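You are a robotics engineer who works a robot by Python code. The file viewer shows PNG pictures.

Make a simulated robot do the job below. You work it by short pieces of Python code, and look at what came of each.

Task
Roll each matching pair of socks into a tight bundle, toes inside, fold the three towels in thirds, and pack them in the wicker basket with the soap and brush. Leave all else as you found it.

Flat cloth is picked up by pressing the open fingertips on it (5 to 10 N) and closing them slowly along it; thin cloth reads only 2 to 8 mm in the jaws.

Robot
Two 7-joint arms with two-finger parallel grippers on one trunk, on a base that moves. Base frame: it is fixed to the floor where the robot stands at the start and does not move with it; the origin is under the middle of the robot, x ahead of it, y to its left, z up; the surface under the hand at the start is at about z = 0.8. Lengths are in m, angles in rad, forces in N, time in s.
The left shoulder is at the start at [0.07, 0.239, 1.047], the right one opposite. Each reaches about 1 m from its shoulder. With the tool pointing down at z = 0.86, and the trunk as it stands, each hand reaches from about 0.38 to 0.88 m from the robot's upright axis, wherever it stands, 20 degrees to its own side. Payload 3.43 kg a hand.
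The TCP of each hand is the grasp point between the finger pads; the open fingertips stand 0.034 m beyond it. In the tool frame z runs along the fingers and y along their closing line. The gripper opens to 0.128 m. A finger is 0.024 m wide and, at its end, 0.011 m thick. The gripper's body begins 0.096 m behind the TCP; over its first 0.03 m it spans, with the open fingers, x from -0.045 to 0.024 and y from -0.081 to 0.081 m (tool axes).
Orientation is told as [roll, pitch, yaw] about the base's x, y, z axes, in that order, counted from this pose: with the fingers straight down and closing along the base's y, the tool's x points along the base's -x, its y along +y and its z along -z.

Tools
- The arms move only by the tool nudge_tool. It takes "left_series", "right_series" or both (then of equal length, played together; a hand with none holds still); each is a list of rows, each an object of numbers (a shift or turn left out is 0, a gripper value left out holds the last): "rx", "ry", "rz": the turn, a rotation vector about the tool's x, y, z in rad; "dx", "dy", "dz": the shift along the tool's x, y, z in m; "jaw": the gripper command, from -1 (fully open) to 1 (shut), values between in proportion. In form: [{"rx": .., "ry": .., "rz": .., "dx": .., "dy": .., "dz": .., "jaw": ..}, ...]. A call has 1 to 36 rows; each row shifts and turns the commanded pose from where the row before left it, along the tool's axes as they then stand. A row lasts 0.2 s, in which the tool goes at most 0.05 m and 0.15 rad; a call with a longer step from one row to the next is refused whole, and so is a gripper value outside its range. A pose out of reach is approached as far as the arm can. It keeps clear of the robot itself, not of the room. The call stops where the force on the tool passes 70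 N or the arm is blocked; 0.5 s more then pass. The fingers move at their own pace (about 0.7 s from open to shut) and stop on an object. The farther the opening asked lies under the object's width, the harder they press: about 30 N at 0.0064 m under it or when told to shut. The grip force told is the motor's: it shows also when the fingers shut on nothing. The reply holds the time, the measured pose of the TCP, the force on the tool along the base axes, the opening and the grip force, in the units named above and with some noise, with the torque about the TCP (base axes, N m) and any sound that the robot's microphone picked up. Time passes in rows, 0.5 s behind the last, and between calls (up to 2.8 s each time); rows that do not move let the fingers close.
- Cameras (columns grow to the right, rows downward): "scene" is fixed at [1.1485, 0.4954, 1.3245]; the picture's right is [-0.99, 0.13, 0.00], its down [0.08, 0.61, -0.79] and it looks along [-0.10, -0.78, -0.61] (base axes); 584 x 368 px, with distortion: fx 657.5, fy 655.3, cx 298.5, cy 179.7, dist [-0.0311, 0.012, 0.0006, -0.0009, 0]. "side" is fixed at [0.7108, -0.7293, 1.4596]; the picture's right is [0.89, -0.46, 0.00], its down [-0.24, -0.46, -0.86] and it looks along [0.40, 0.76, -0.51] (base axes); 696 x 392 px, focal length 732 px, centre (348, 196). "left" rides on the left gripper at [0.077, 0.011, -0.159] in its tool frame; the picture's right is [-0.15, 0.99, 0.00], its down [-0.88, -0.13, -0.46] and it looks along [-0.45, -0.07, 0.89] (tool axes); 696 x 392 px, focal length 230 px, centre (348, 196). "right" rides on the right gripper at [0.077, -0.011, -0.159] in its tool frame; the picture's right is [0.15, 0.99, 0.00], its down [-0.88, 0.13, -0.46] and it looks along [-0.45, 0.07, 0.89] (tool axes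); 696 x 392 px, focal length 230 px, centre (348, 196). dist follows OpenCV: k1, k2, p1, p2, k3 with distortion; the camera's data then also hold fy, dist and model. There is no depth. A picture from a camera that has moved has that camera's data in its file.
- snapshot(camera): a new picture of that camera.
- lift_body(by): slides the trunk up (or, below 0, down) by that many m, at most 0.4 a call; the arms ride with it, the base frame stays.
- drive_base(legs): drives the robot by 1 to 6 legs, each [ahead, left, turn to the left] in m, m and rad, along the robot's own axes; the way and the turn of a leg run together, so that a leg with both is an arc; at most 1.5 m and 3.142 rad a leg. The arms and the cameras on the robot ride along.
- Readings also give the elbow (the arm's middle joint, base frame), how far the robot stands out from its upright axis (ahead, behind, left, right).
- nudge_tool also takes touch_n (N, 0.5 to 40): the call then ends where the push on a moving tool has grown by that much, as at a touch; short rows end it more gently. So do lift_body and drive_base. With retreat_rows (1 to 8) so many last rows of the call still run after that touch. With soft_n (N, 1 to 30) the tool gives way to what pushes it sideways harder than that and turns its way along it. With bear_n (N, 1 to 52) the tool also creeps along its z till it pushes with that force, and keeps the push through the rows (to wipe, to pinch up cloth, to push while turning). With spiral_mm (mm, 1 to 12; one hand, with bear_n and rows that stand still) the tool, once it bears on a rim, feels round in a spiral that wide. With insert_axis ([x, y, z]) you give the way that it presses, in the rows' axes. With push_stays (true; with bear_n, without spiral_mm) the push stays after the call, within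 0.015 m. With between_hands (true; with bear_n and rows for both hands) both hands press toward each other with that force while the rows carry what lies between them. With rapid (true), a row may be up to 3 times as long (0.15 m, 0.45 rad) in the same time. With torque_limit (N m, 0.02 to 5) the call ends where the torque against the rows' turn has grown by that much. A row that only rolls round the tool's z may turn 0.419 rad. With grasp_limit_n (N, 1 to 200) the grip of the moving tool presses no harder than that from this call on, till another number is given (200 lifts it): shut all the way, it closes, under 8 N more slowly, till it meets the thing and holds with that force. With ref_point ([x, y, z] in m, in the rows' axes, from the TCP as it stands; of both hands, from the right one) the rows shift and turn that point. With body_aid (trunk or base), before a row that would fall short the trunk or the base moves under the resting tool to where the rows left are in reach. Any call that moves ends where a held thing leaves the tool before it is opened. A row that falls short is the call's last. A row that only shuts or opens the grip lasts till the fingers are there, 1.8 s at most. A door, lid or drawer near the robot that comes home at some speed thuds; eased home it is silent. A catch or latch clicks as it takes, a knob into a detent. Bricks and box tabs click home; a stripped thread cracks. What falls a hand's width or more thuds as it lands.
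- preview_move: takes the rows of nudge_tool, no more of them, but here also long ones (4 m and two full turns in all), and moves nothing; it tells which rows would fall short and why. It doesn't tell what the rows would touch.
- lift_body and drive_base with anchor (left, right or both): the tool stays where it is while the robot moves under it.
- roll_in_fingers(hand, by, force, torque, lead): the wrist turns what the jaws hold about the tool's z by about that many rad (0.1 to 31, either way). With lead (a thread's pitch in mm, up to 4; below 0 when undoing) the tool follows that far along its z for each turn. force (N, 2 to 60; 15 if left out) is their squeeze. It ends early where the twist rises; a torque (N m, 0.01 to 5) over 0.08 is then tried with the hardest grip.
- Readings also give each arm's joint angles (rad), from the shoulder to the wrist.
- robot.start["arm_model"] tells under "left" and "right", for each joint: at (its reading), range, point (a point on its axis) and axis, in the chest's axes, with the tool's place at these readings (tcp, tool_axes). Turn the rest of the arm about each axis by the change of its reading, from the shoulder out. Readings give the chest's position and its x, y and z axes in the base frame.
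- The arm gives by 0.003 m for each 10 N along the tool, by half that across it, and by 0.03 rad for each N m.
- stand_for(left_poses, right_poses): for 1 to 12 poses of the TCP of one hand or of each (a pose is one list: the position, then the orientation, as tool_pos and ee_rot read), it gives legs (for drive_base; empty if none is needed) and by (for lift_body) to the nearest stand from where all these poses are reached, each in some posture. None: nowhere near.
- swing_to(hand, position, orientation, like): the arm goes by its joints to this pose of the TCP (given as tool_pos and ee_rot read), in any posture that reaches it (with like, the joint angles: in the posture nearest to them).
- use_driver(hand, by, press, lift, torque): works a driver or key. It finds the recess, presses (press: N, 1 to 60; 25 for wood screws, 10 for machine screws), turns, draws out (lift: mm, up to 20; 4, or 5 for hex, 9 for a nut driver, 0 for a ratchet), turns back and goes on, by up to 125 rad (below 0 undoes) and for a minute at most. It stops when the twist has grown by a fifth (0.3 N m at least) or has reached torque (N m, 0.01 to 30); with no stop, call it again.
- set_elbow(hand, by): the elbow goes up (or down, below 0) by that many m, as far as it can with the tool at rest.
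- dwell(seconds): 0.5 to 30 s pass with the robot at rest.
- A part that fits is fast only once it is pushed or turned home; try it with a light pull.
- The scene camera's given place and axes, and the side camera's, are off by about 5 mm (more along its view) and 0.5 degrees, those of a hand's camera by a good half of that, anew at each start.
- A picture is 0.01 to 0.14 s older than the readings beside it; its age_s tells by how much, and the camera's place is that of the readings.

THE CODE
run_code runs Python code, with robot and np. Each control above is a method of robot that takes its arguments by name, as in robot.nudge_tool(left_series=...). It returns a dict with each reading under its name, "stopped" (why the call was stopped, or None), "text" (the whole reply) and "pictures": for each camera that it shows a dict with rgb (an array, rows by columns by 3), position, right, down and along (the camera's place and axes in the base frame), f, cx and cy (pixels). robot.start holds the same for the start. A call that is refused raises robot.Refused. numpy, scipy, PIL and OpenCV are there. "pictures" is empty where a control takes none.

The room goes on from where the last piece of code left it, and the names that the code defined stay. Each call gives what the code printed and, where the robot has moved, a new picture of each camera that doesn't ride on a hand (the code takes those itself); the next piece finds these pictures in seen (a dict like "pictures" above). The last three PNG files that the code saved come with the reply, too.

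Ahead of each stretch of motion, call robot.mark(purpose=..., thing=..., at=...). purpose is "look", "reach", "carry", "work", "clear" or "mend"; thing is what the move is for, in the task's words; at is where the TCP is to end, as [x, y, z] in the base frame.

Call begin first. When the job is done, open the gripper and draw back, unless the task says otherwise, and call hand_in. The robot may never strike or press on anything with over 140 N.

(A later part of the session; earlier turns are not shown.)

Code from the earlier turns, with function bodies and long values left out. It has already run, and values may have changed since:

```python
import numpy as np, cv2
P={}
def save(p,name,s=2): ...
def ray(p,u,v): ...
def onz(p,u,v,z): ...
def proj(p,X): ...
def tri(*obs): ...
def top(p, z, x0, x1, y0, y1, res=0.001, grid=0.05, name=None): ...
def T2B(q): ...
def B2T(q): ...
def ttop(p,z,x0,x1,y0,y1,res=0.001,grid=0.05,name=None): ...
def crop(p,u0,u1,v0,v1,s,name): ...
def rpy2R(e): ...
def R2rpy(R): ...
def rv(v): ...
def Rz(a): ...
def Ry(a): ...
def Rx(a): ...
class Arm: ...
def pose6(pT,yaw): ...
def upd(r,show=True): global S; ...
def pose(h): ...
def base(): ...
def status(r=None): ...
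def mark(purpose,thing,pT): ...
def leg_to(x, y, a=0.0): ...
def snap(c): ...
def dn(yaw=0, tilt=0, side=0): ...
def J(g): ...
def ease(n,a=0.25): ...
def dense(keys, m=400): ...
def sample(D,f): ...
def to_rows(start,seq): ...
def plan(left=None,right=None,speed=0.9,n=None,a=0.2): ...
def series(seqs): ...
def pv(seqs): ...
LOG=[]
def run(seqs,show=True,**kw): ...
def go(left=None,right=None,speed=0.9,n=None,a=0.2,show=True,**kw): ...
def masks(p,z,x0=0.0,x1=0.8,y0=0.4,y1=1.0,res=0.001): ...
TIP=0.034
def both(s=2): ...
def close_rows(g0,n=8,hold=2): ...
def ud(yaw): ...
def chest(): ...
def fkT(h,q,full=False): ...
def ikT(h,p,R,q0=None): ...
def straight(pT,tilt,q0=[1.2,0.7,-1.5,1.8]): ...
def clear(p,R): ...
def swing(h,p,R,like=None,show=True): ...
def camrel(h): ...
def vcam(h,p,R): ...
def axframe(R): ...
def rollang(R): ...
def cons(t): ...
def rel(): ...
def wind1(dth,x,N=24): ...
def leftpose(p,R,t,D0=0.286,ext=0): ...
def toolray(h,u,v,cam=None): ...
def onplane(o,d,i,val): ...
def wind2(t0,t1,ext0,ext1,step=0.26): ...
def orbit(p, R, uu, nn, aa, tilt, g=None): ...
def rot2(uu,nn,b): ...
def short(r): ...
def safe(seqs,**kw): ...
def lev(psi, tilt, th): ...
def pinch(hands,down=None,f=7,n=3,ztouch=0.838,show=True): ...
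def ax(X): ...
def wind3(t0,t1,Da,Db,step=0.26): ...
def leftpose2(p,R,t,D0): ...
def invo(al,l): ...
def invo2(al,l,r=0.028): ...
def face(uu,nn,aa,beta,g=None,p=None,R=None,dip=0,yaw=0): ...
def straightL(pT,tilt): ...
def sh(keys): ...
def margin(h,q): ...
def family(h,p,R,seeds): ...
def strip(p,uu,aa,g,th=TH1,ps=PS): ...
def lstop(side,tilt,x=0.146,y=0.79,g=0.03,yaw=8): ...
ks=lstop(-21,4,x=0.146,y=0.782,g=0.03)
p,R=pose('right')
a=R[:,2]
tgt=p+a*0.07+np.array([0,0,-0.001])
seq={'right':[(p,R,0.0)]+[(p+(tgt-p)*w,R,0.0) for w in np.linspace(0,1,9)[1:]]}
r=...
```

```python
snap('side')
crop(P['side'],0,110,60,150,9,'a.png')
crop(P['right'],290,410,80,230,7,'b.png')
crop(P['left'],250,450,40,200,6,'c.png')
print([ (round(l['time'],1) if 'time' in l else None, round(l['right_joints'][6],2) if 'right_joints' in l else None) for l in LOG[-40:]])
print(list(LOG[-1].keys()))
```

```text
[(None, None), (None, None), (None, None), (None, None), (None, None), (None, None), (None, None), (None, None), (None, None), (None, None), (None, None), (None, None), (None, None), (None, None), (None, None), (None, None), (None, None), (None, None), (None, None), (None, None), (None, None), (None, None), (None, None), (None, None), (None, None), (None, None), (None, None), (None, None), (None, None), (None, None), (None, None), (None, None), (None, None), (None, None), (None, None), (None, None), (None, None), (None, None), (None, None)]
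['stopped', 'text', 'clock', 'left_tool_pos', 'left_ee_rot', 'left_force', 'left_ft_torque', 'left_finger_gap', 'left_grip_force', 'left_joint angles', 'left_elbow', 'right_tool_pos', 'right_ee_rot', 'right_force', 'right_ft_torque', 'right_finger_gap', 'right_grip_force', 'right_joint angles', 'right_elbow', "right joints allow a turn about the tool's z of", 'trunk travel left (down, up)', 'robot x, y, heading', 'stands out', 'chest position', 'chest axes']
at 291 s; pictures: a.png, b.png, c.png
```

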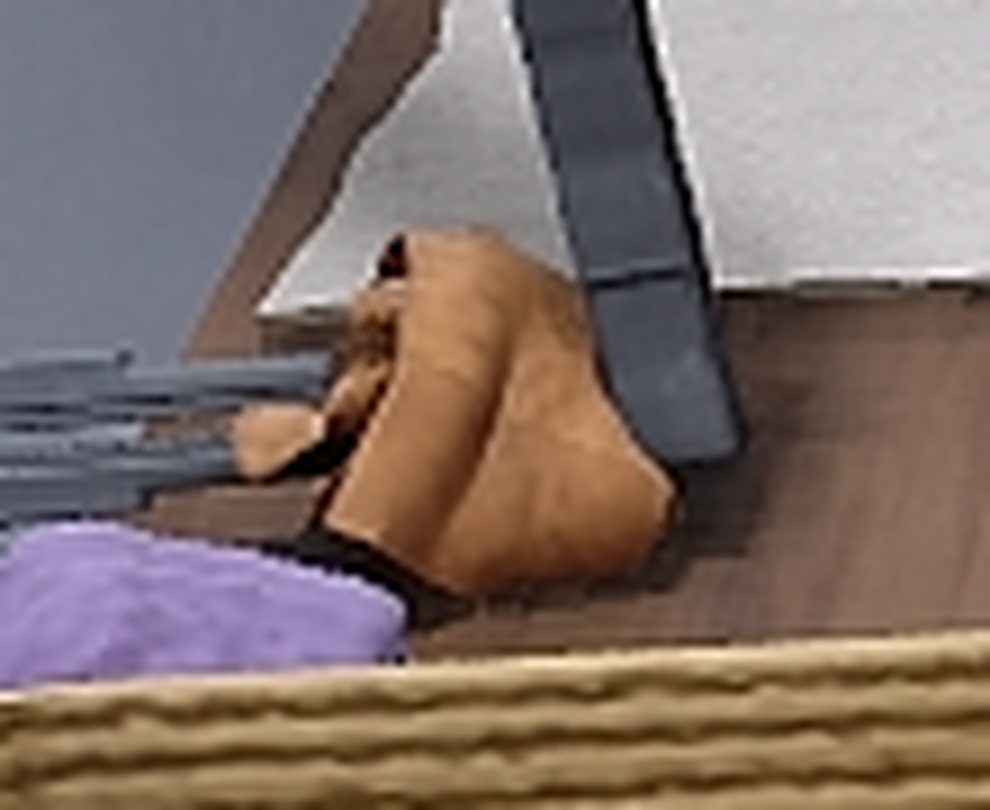

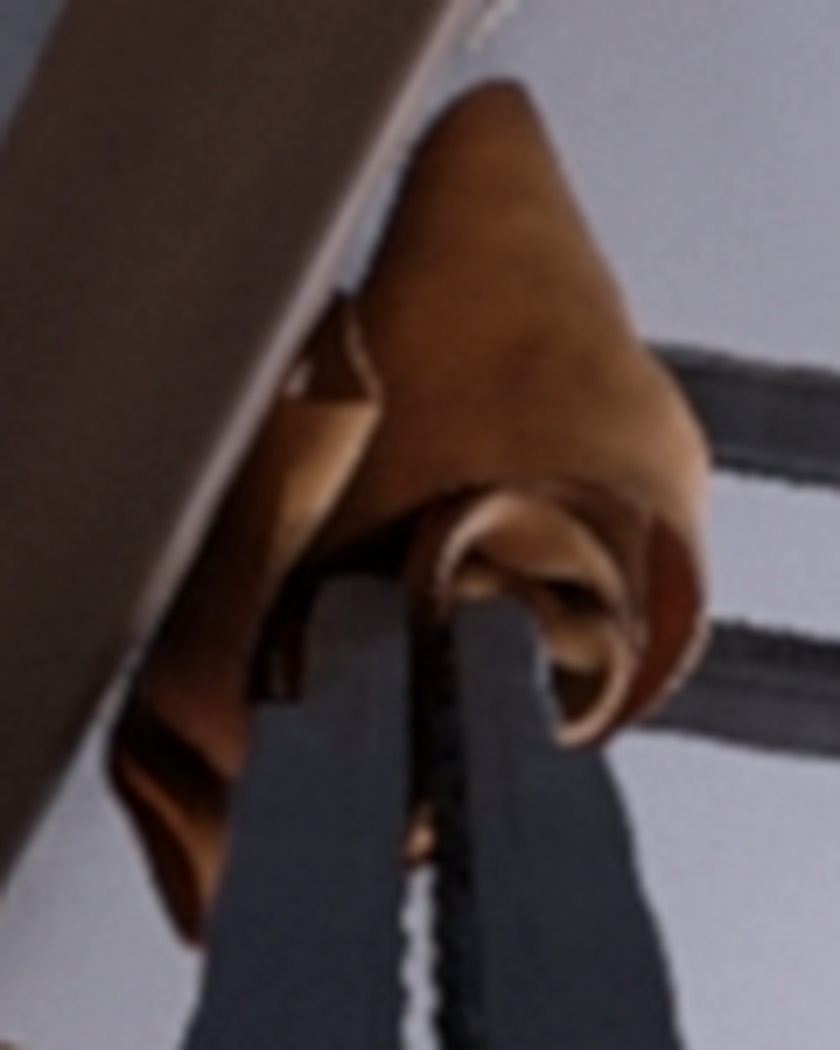

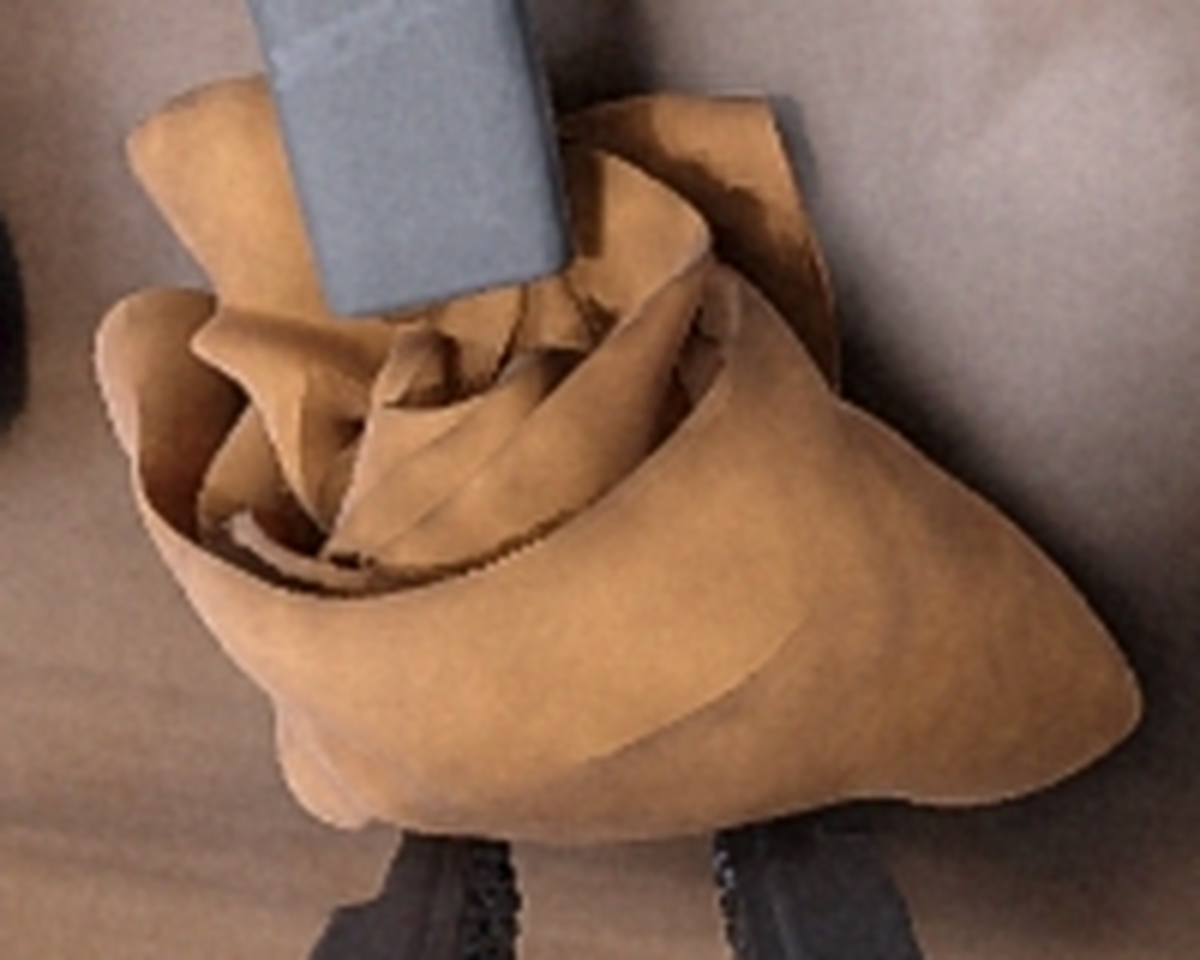

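```python
print([(round(l['clock'],1),round(l['right_joint angles'][6],2)) for l in LOG[-45:]])
p,R=pose('right');a=R[:,2]
tgt=p+a*0.034+np.array([0,0.002,0.0])
mark('mend','orange sock roll',tgt)
seq={'right':[(p+(tgt-p)*w,R,0.0) for w in np.linspace(0,1,6)[1:]]}
r=pv(seq)
if not short(r):
    r=run(seq,touch_n=12)
    print(r['stopped'])
both();snap('side')
crop(P['side'],0,110,60,150,9,'a.png')
crop(P['right'],290,410,80,230,7,'b.png')
crop(P['left'],250,450,40,200,6,'c.png')
```

```text
[(13.8, -1.47), (28.2, -0.75), (30.0, -0.74), (45.0, -0.7), (58.8, -2.31), (65.6, -0.48), (79.9, 2.95), (84.3, 2.95), (90.0, 2.42), (98.8, 0.08), (104.9, 0.3), (109.4, 0.27), (112.3, 0.25), (115.3, 0.17), (119.7, 0.01), (126.8, 1.47), (132.1, 1.5), (143.5, 2.28), (145.0, 2.29), (145.7, 2.29), (154.0, 2.04), (160.0, 2.76), (180.4, -3.03), (187.4, -2.56), (194.2, -2.57), (204.8, -2.57), (217.1, -2.57), (221.8, -2.57), (227.6, -1.73), (235.7, -1.73), (257.2, -2.95), (263.0, -2.81), (272.6, -2.81), (275.7, -2.81), (279.1, -2.83), (281.2, -2.85), (285.0, -2.92), (287.1, -2.92), (290.9, -2.87)]
preview 5 rows: every row is in reach
  > right joints allow a turn about the tool's z of: [6.283, -0.349]
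left p [0.1446 0.7938 0.8448] rpy [-21.3  -4.    7.8] F [ 2.5  0.8 -0.9] gap 0.0284 grip 0.1 q [ 1.32 -0.24 -1.47  0.77  1.38 -1.14  1.1 ]
right p [0.0719 0.7767 0.8331] rpy [ 87.8 -21.3 -81.2] F [-4.   0.4  2.9] gap 0.0044 grip 22.0 q [ 1.21  0.84 -2.23  1.98 -0.84 -1.39 -2.84]
t 293.0 base [-0.557  1.039  0.002] chest z 1.1976
None
at 293 s; pictures: scene, side, a.png, b.png, c.png
```

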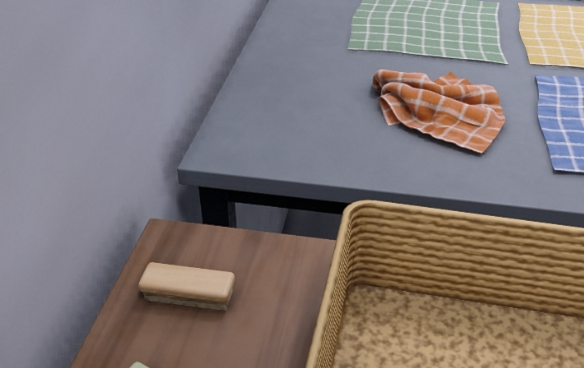

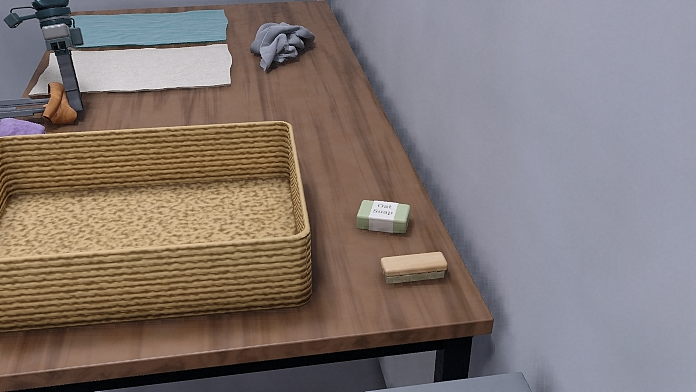

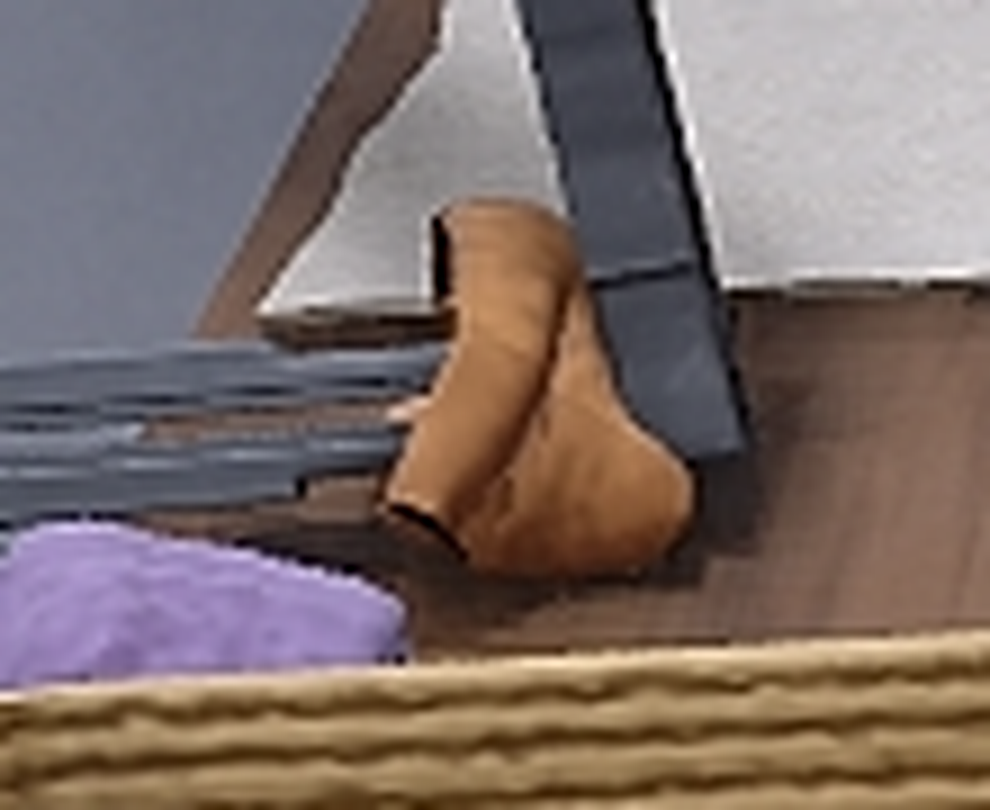

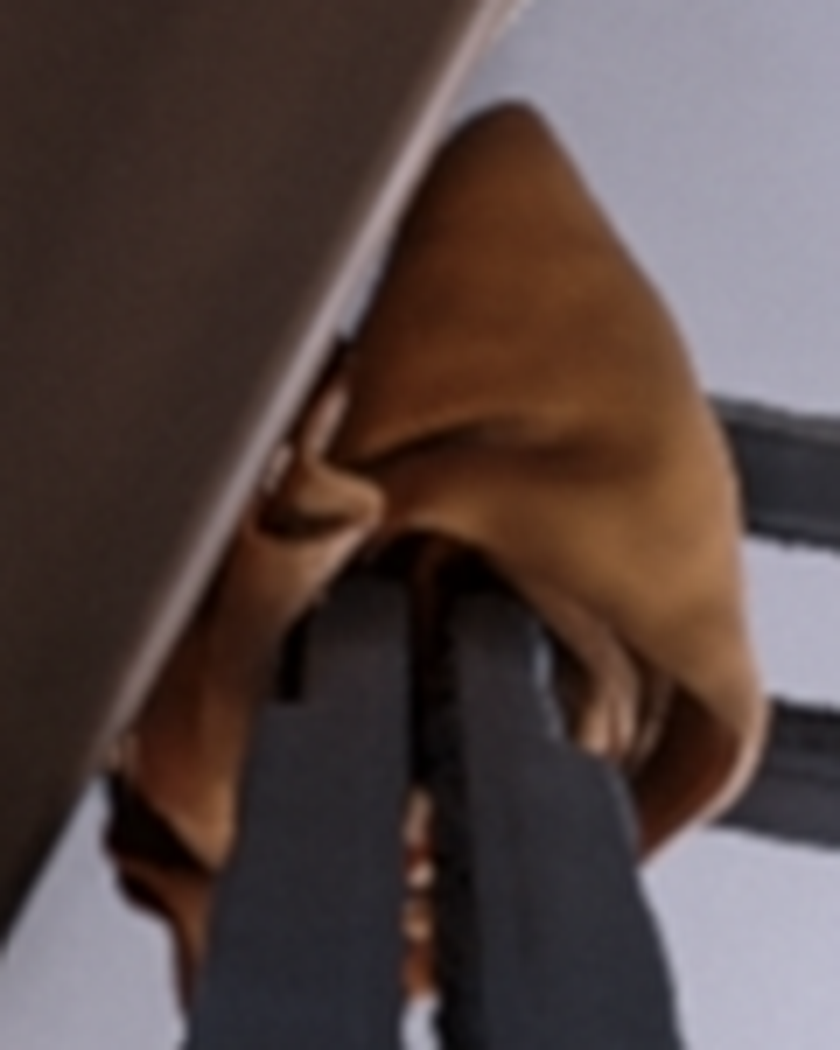

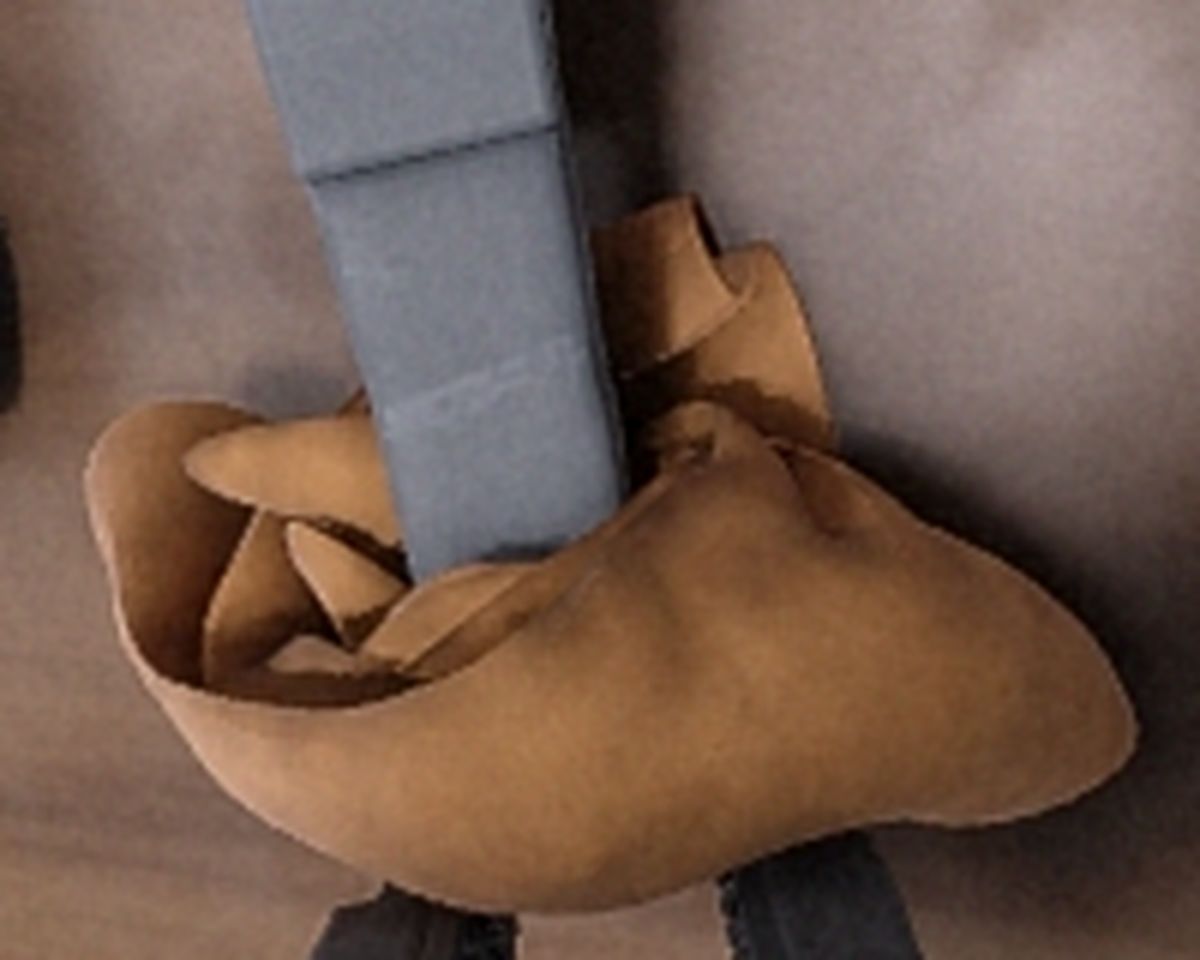

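```python
p,R=pose('right');a=R[:,2]
tgt=p-a*0.085
mark('clear','orange sock roll',tgt)
seq={'right':[(p,R,0.013)]+[(p+(tgt-p)*w,R,0.013) for w in [0.03,0.1,0.2,0.32,0.46,0.62,0.78,0.92,1.0]]}
safe(seq)
both();snap('side')
crop(P['side'],0,110,60,150,9,'a.png')
crop(P['right'],290,410,80,230,7,'b.png')
crop(P['left'],250,450,20,200,6,'c.png')
```

```text
preview 10 rows: every row is in reach
  > right joints allow a turn about the tool's z of: [6.283, -0.175]
left p [0.1432 0.793  0.8444] rpy [-21.3  -3.9   7.7] F [-1.9  0.3 -0.6] gap 0.0286 grip 0.0 q [ 1.32 -0.24 -1.47  0.77  1.39 -1.14  1.1 ]
right p [-0.0105  0.7654  0.8359] rpy [ 87.7 -21.2 -81.2] F [0.2 1.2 2. ] gap 0.0134 grip 0.0 q [ 1.13  0.92 -2.28  2.15 -0.96 -1.51 -2.91]
t 300.6 base [-0.557  1.039  0.002] chest z 1.1979
at 301 s; pictures: scene, side, a.png, b.png, c.png
```

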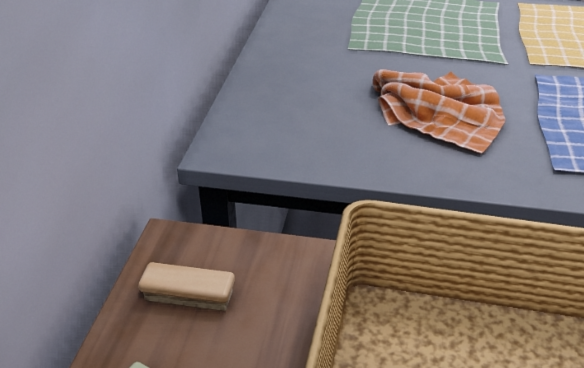

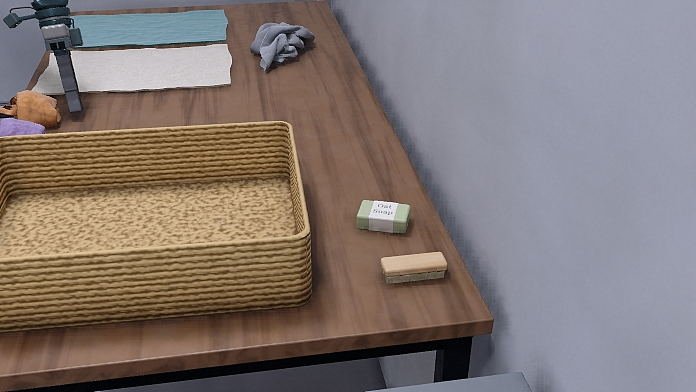

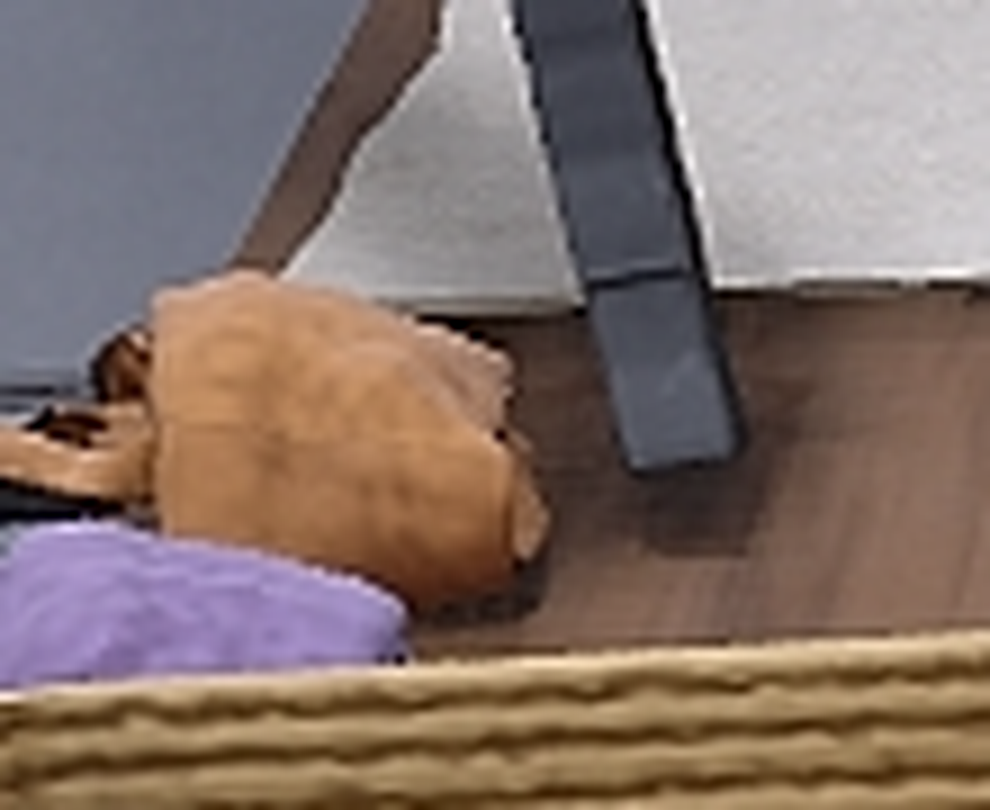

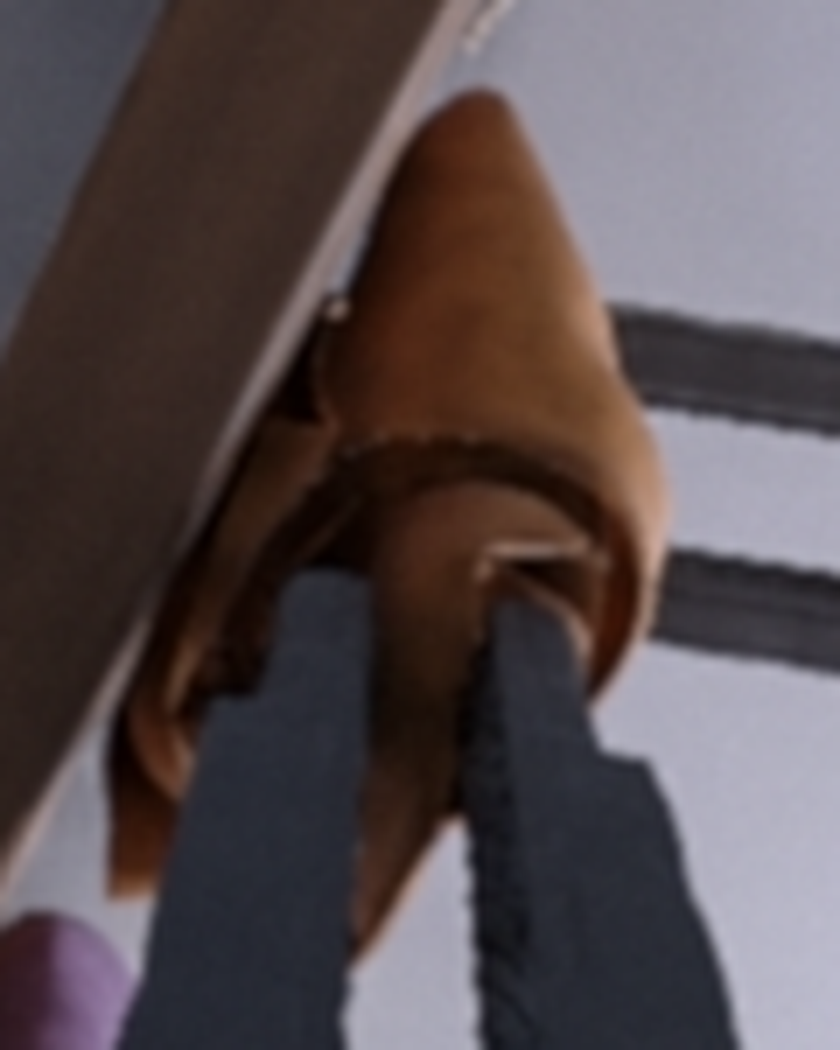

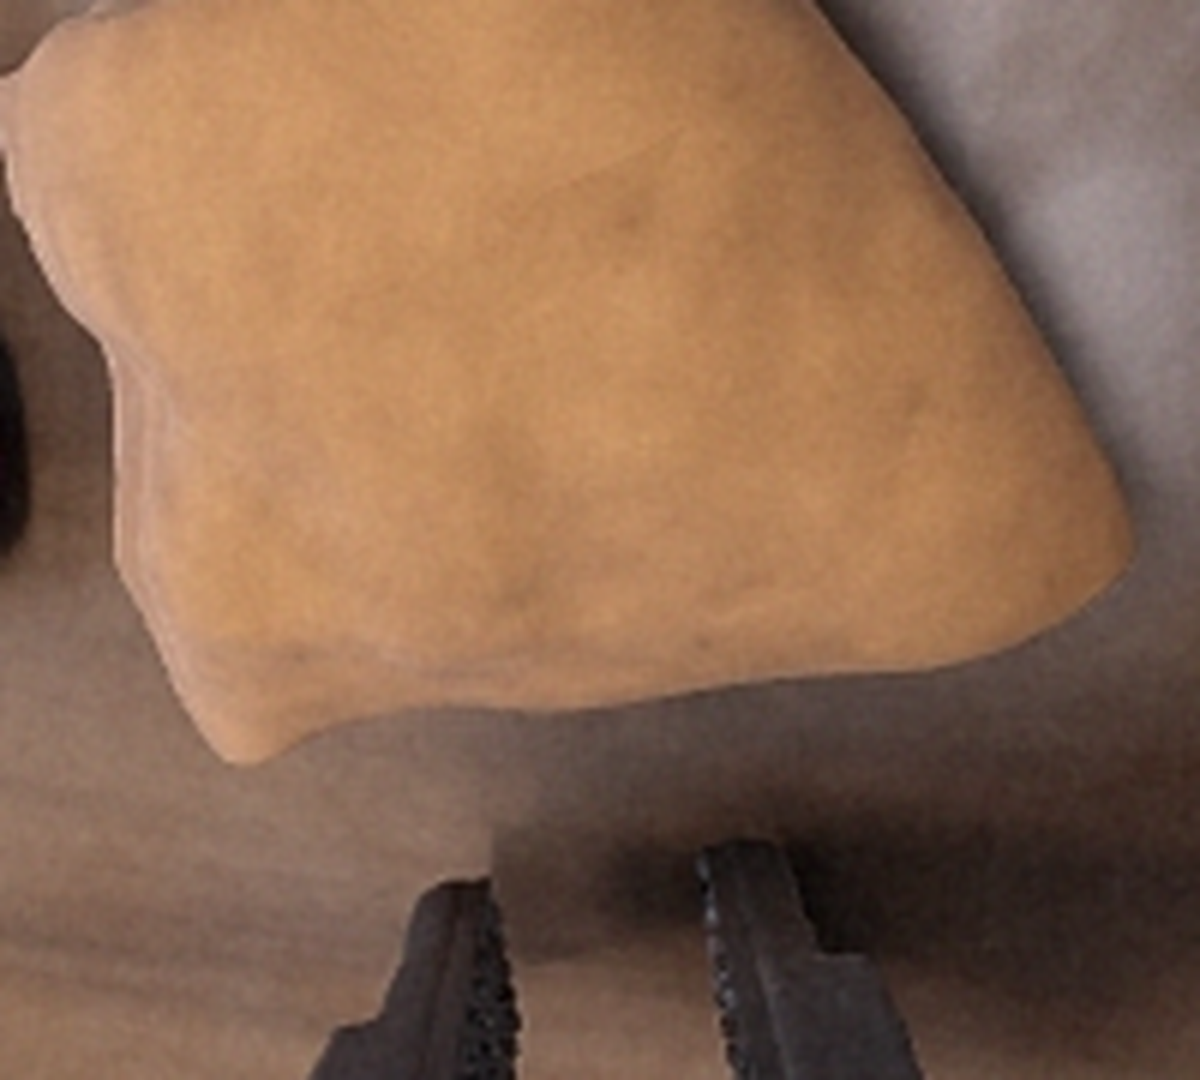

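```python
p,R=pose('right');a=R[:,2]
tgt=p-a*0.045
mark('mend','orange sock roll',tgt)
seq={'right':[(p,R,0.032)]+[(p+(tgt-p)*w,R,0.032) for w in [0.08,0.3,0.6,0.88,1.0]]}
safe(seq)
both();snap('side')
crop(P['side'],0,110,60,150,9,'a.png')
crop(P['right'],280,410,60,230,7,'b.png')
```

```text
preview 6 rows: every row is in reach
  > right joints allow a turn about the tool's z of: [6.109, -0.175]
left p [0.1431 0.7933 0.8445] rpy [-21.3  -3.9   7.7] F [-2.4  0.3 -0.5] gap 0.0286 grip 0.0 q [ 1.32 -0.24 -1.47  0.78  1.39 -1.14  1.1 ]
right p [-0.0544  0.759   0.8378] rpy [ 87.7 -21.2 -81.2] F [1.1 1.3 1.9] gap 0.0315 grip 0.2 q [ 1.04  0.98 -2.26  2.22 -1.05 -1.54 -2.96]
t 303.3 base [-0.557  1.039  0.002] chest z 1.1969
at 304 s; pictures: scene, side, right.png, a.png, b.png
```

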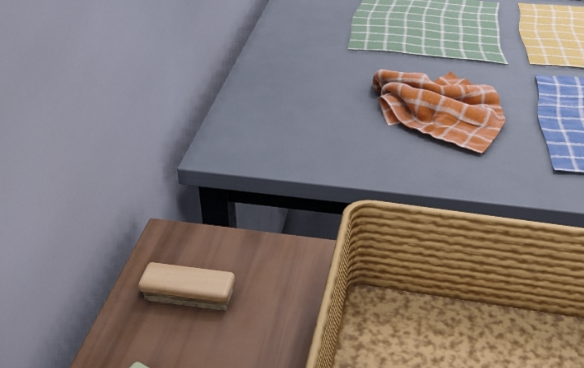

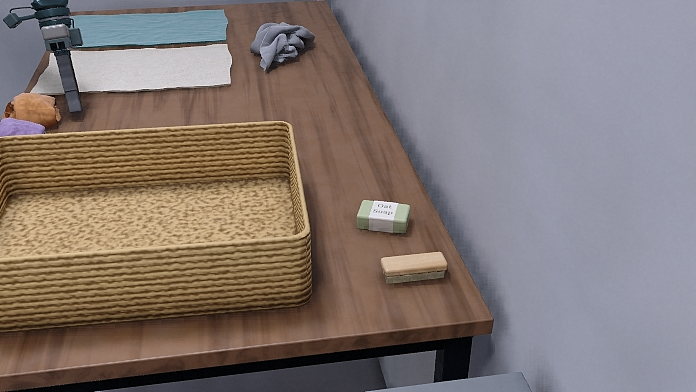

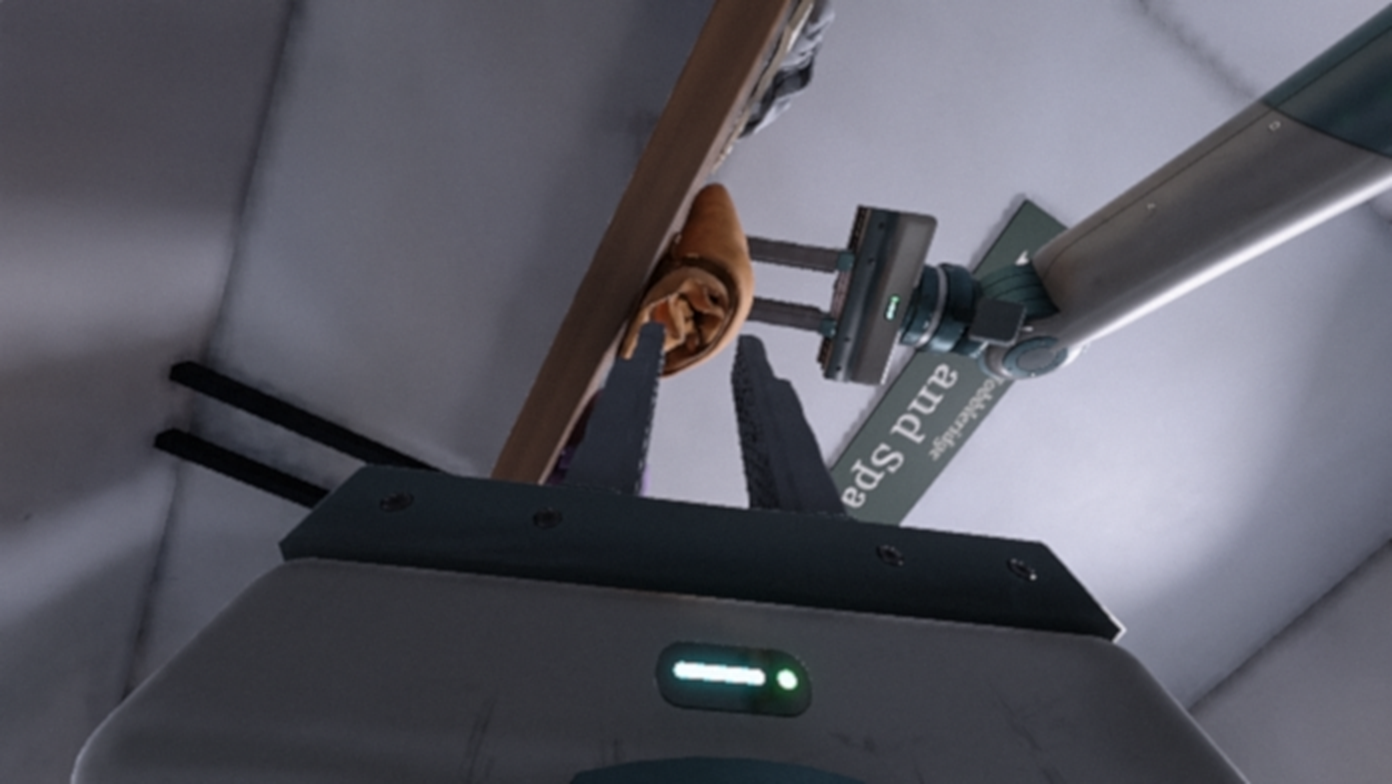

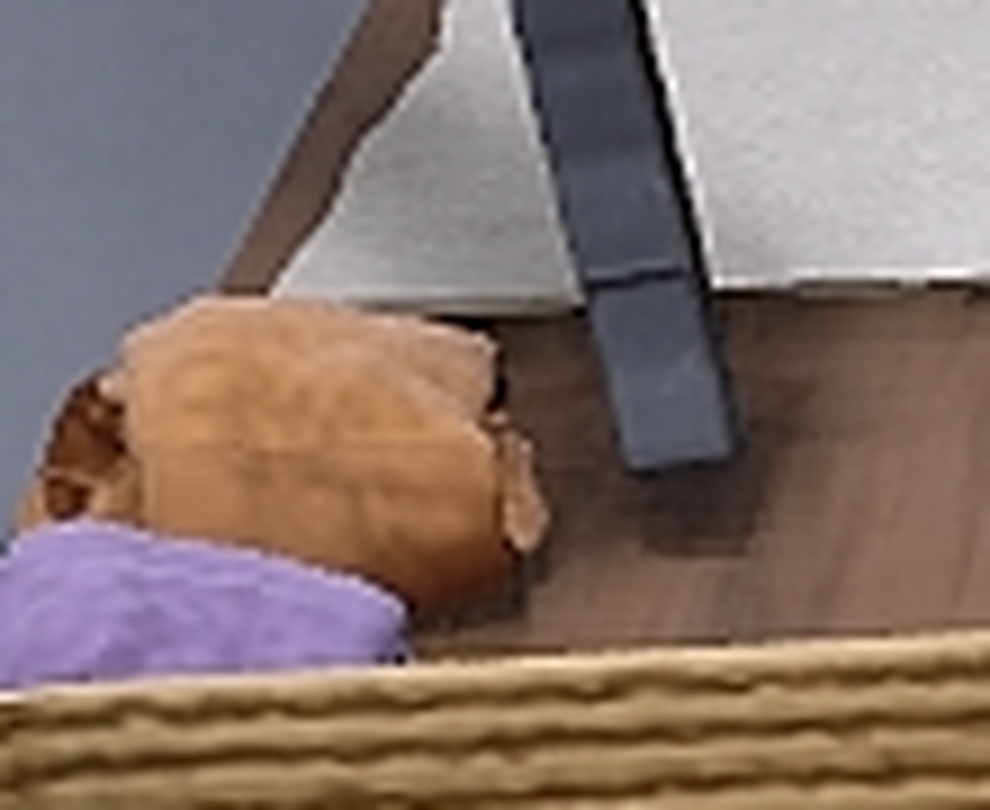

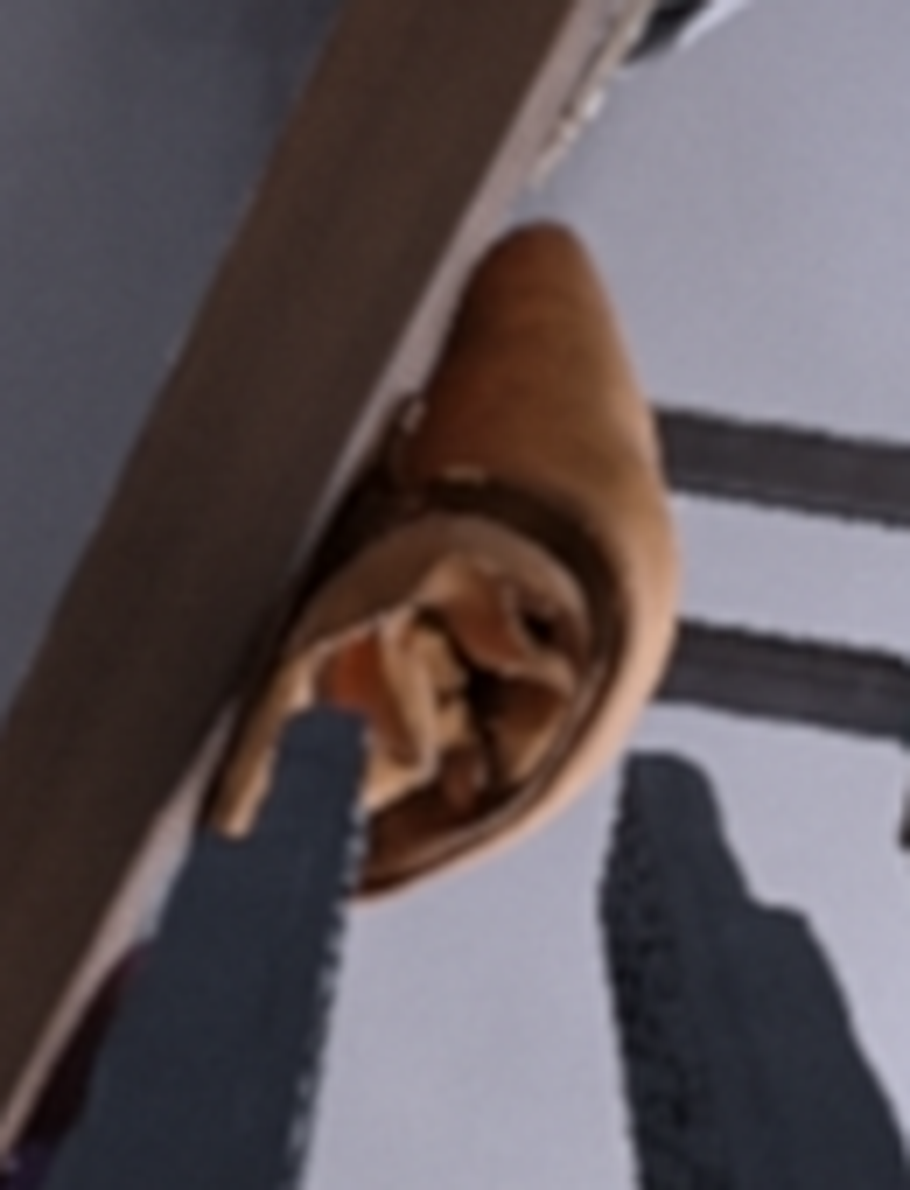

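```python
p,R=pose('left')
ks=[(p+[0.002,0.015,0.06],R,0.03),([0.075,0.815,0.955],dn(8,4,-14),0.06)]
mark('clear','orange sock roll',ks[-1][0])
Rb=P['right']
safe(plan(left=ks,speed=0.7))
both()
crop(P['left'],230,430,70,210,6,'a.png')
ttop(P['left'],0.82,-0.06,0.16,0.55,0.9,res=0.0004,grid=0.02,name='top.png')
```

```text
preview 6 rows: every row is in reach
  > left joints allow a turn about the tool's z of: [4.363, -1.571]
left p [0.0742 0.8148 0.9555] rpy [-13.9  -4.2   8.2] F [-0.7 -0.1 -0.5] gap 0.0605 grip 0.0 q [ 1.49 -0.14 -1.47  1.19  1.4  -1.39  1.45]
right p [-0.0548  0.7586  0.8376] rpy [ 87.7 -21.2 -81.2] F [1.2 1.6 1.8] gap 0.0315 grip 0.0 q [ 1.04  0.98 -2.26  2.22 -1.06 -1.54 -2.96]
t 305.6 base [-0.557  1.039  0.002] chest z 1.1976
at 306 s; pictures: scene, side, right.png, a.png, top.png
```

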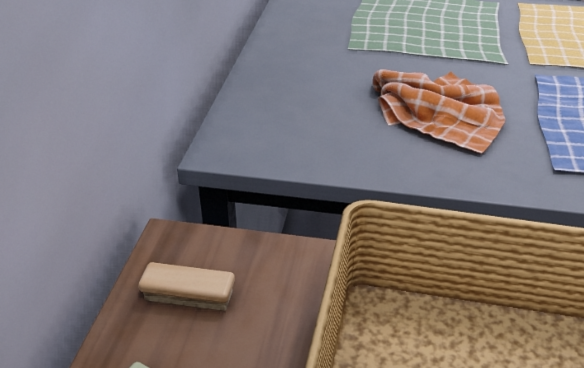

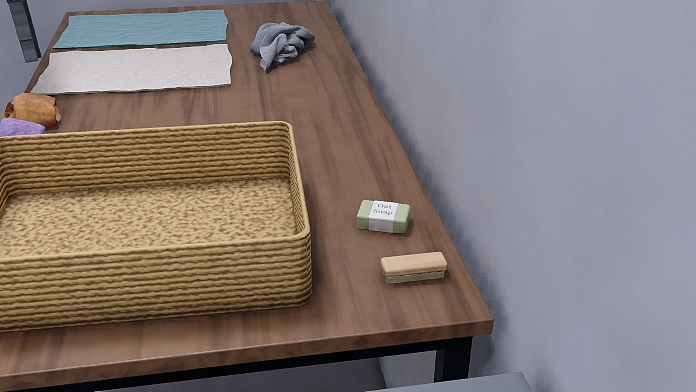

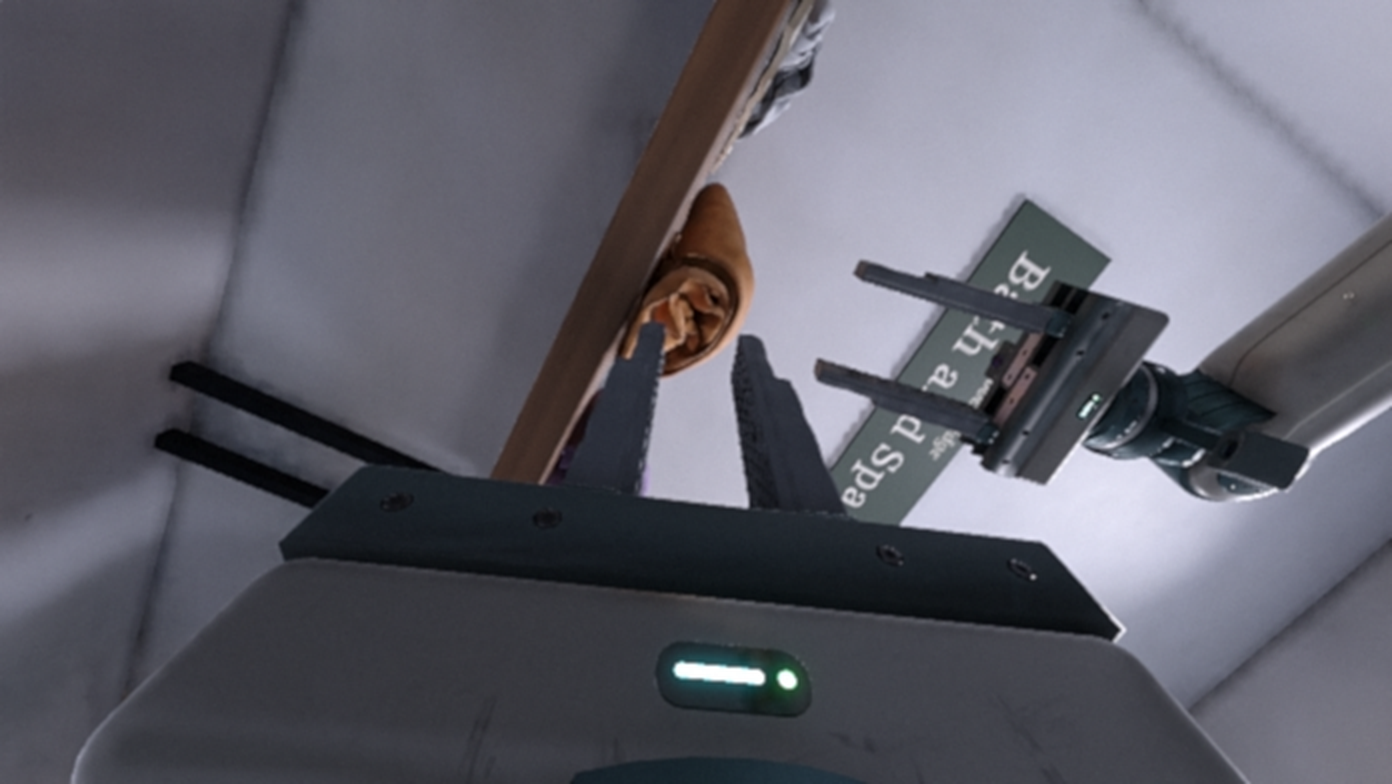

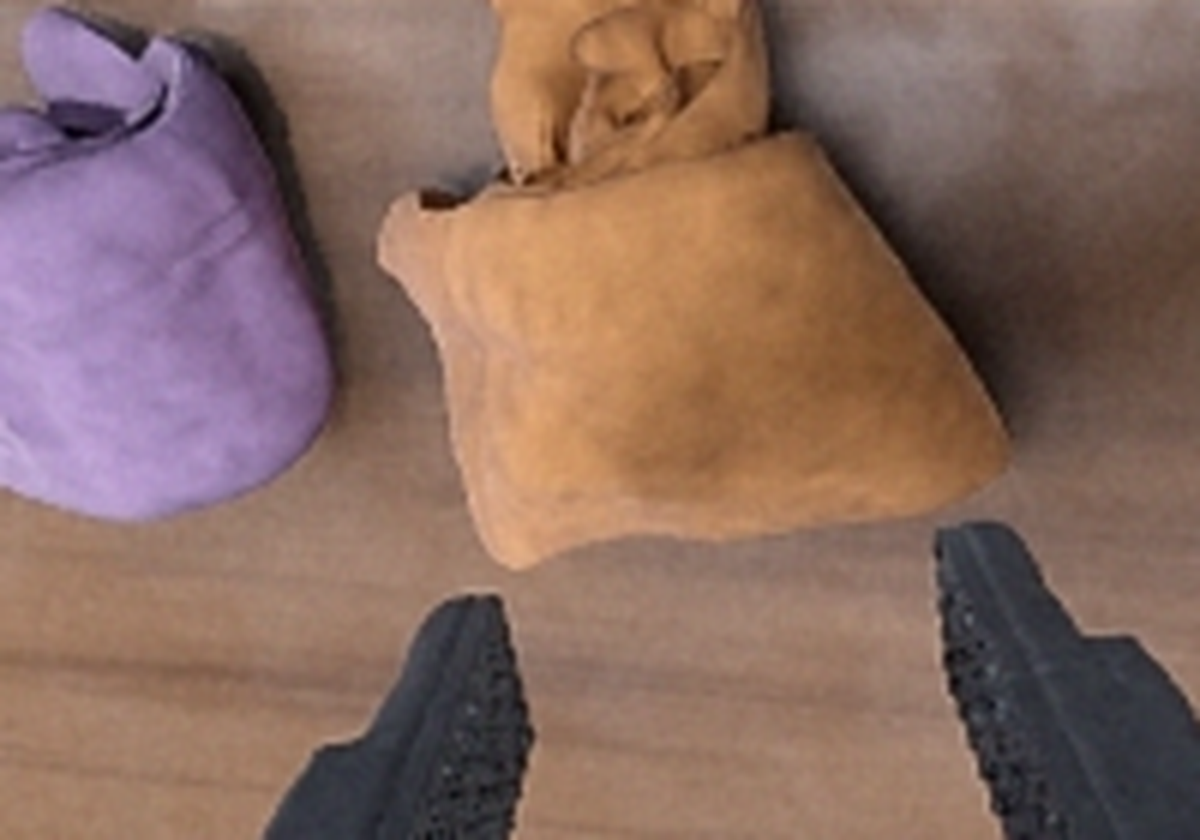

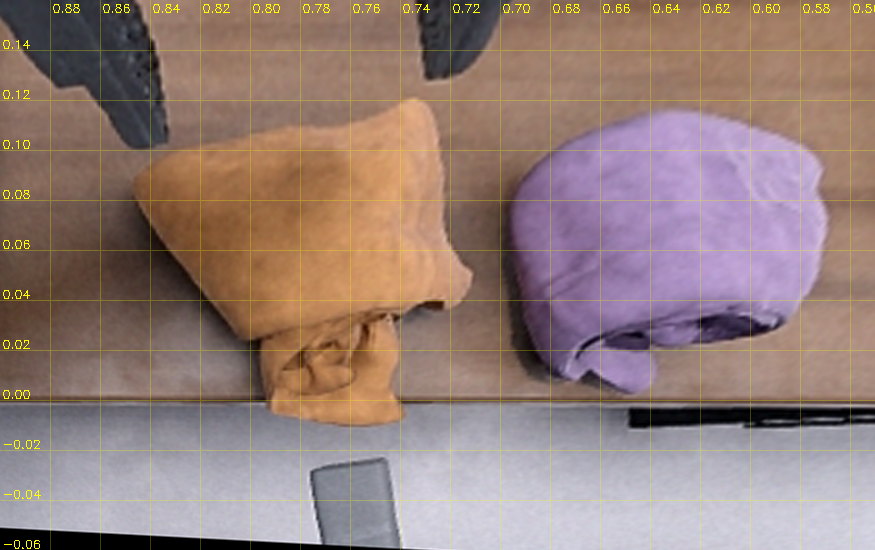

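```python
snap('side')
crop(P['left'],290,380,45,115,12,'a.png')
crop(P['right'],300,385,120,200,12,'b.png')
def lgrip(side,tilt,x=0.054,y=0.768,g=0.115,yaw=8,g2=0.058):
    R=dn(yaw,tilt,side);tip=np.array([x,y,0.803+abs(np.sin(np.radians(side)))*(g/2+0.011)+0.012*np.sin(np.radians(abs(tilt)))])
    p=tip-TIP*R[:,2]
    return [(p-R[:,2]*0.07,R,g),(p,R,g)]
for side,tilt,yaw in[(0,0,8),(0,10,8),(-5,5,8),(-8,5,8),(-8,12,8),(0,5,0),(-4,5,-8)]:
    ks=lgrip(side,tilt,yaw=yaw);print(side,tilt,yaw,ks[-1][0]);r=pv(plan(left=ks,speed=0.6))
```

```text
0 0 8 [0.054 0.768 0.837]
preview 7 rows: left hand would fall short: row 4, 5, 6 (row 4: joint 2 at its end (1 is at the shoulder); short by 0.014 m and 0.035 rad; no clear posture reaches the last pose from here; it does with the base 0.1 m ahead and 0.0 to the left; it does with the tool turned by [-0.262, 0.035, 0.0] rad about the base axes; with body_aid the robot looks for a place from which the rows are in reach)
0 10 8 [0.04815342 0.76717832 0.83856724]
preview 7 rows: left hand would fall short: row 6, 7 (row 6: joint 2 at its end (1 is at the shoulder); short by 0.007 m and 0.0 rad; the last pose is in reach with the trunk moved by -0.05 m; with body_aid the robot looks for a place from which the rows are in reach)
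-5 5 8 [0.0506643  0.77052362 0.84375777]
preview 6 rows: every row is in reach
-8 5 8 [0.05043555 0.77227744 0.84712022]
preview 6 rows: every row is in reach
-8 12 8 [0.04640937 0.7717116  0.84796166]
preview 6 rows: every row is in reach
0 5 0 [0.0510367  0.768      0.83791649]
preview 7 rows: left hand would fall short: row 6 (row 6: joint 2 at its end (1 is at the shoulder); short by 0.027 m and 0.0 rad; the last pose is in reach with the trunk moved by -0.1 m; with body_aid the robot looks for a place from which the rows are in reach)
-4 5 -8 [0.05140277 0.77076005 0.8426123 ]
preview 8 rows: every row is in reach
at 306 s; pictures: scene, side, a.png, b.png
```

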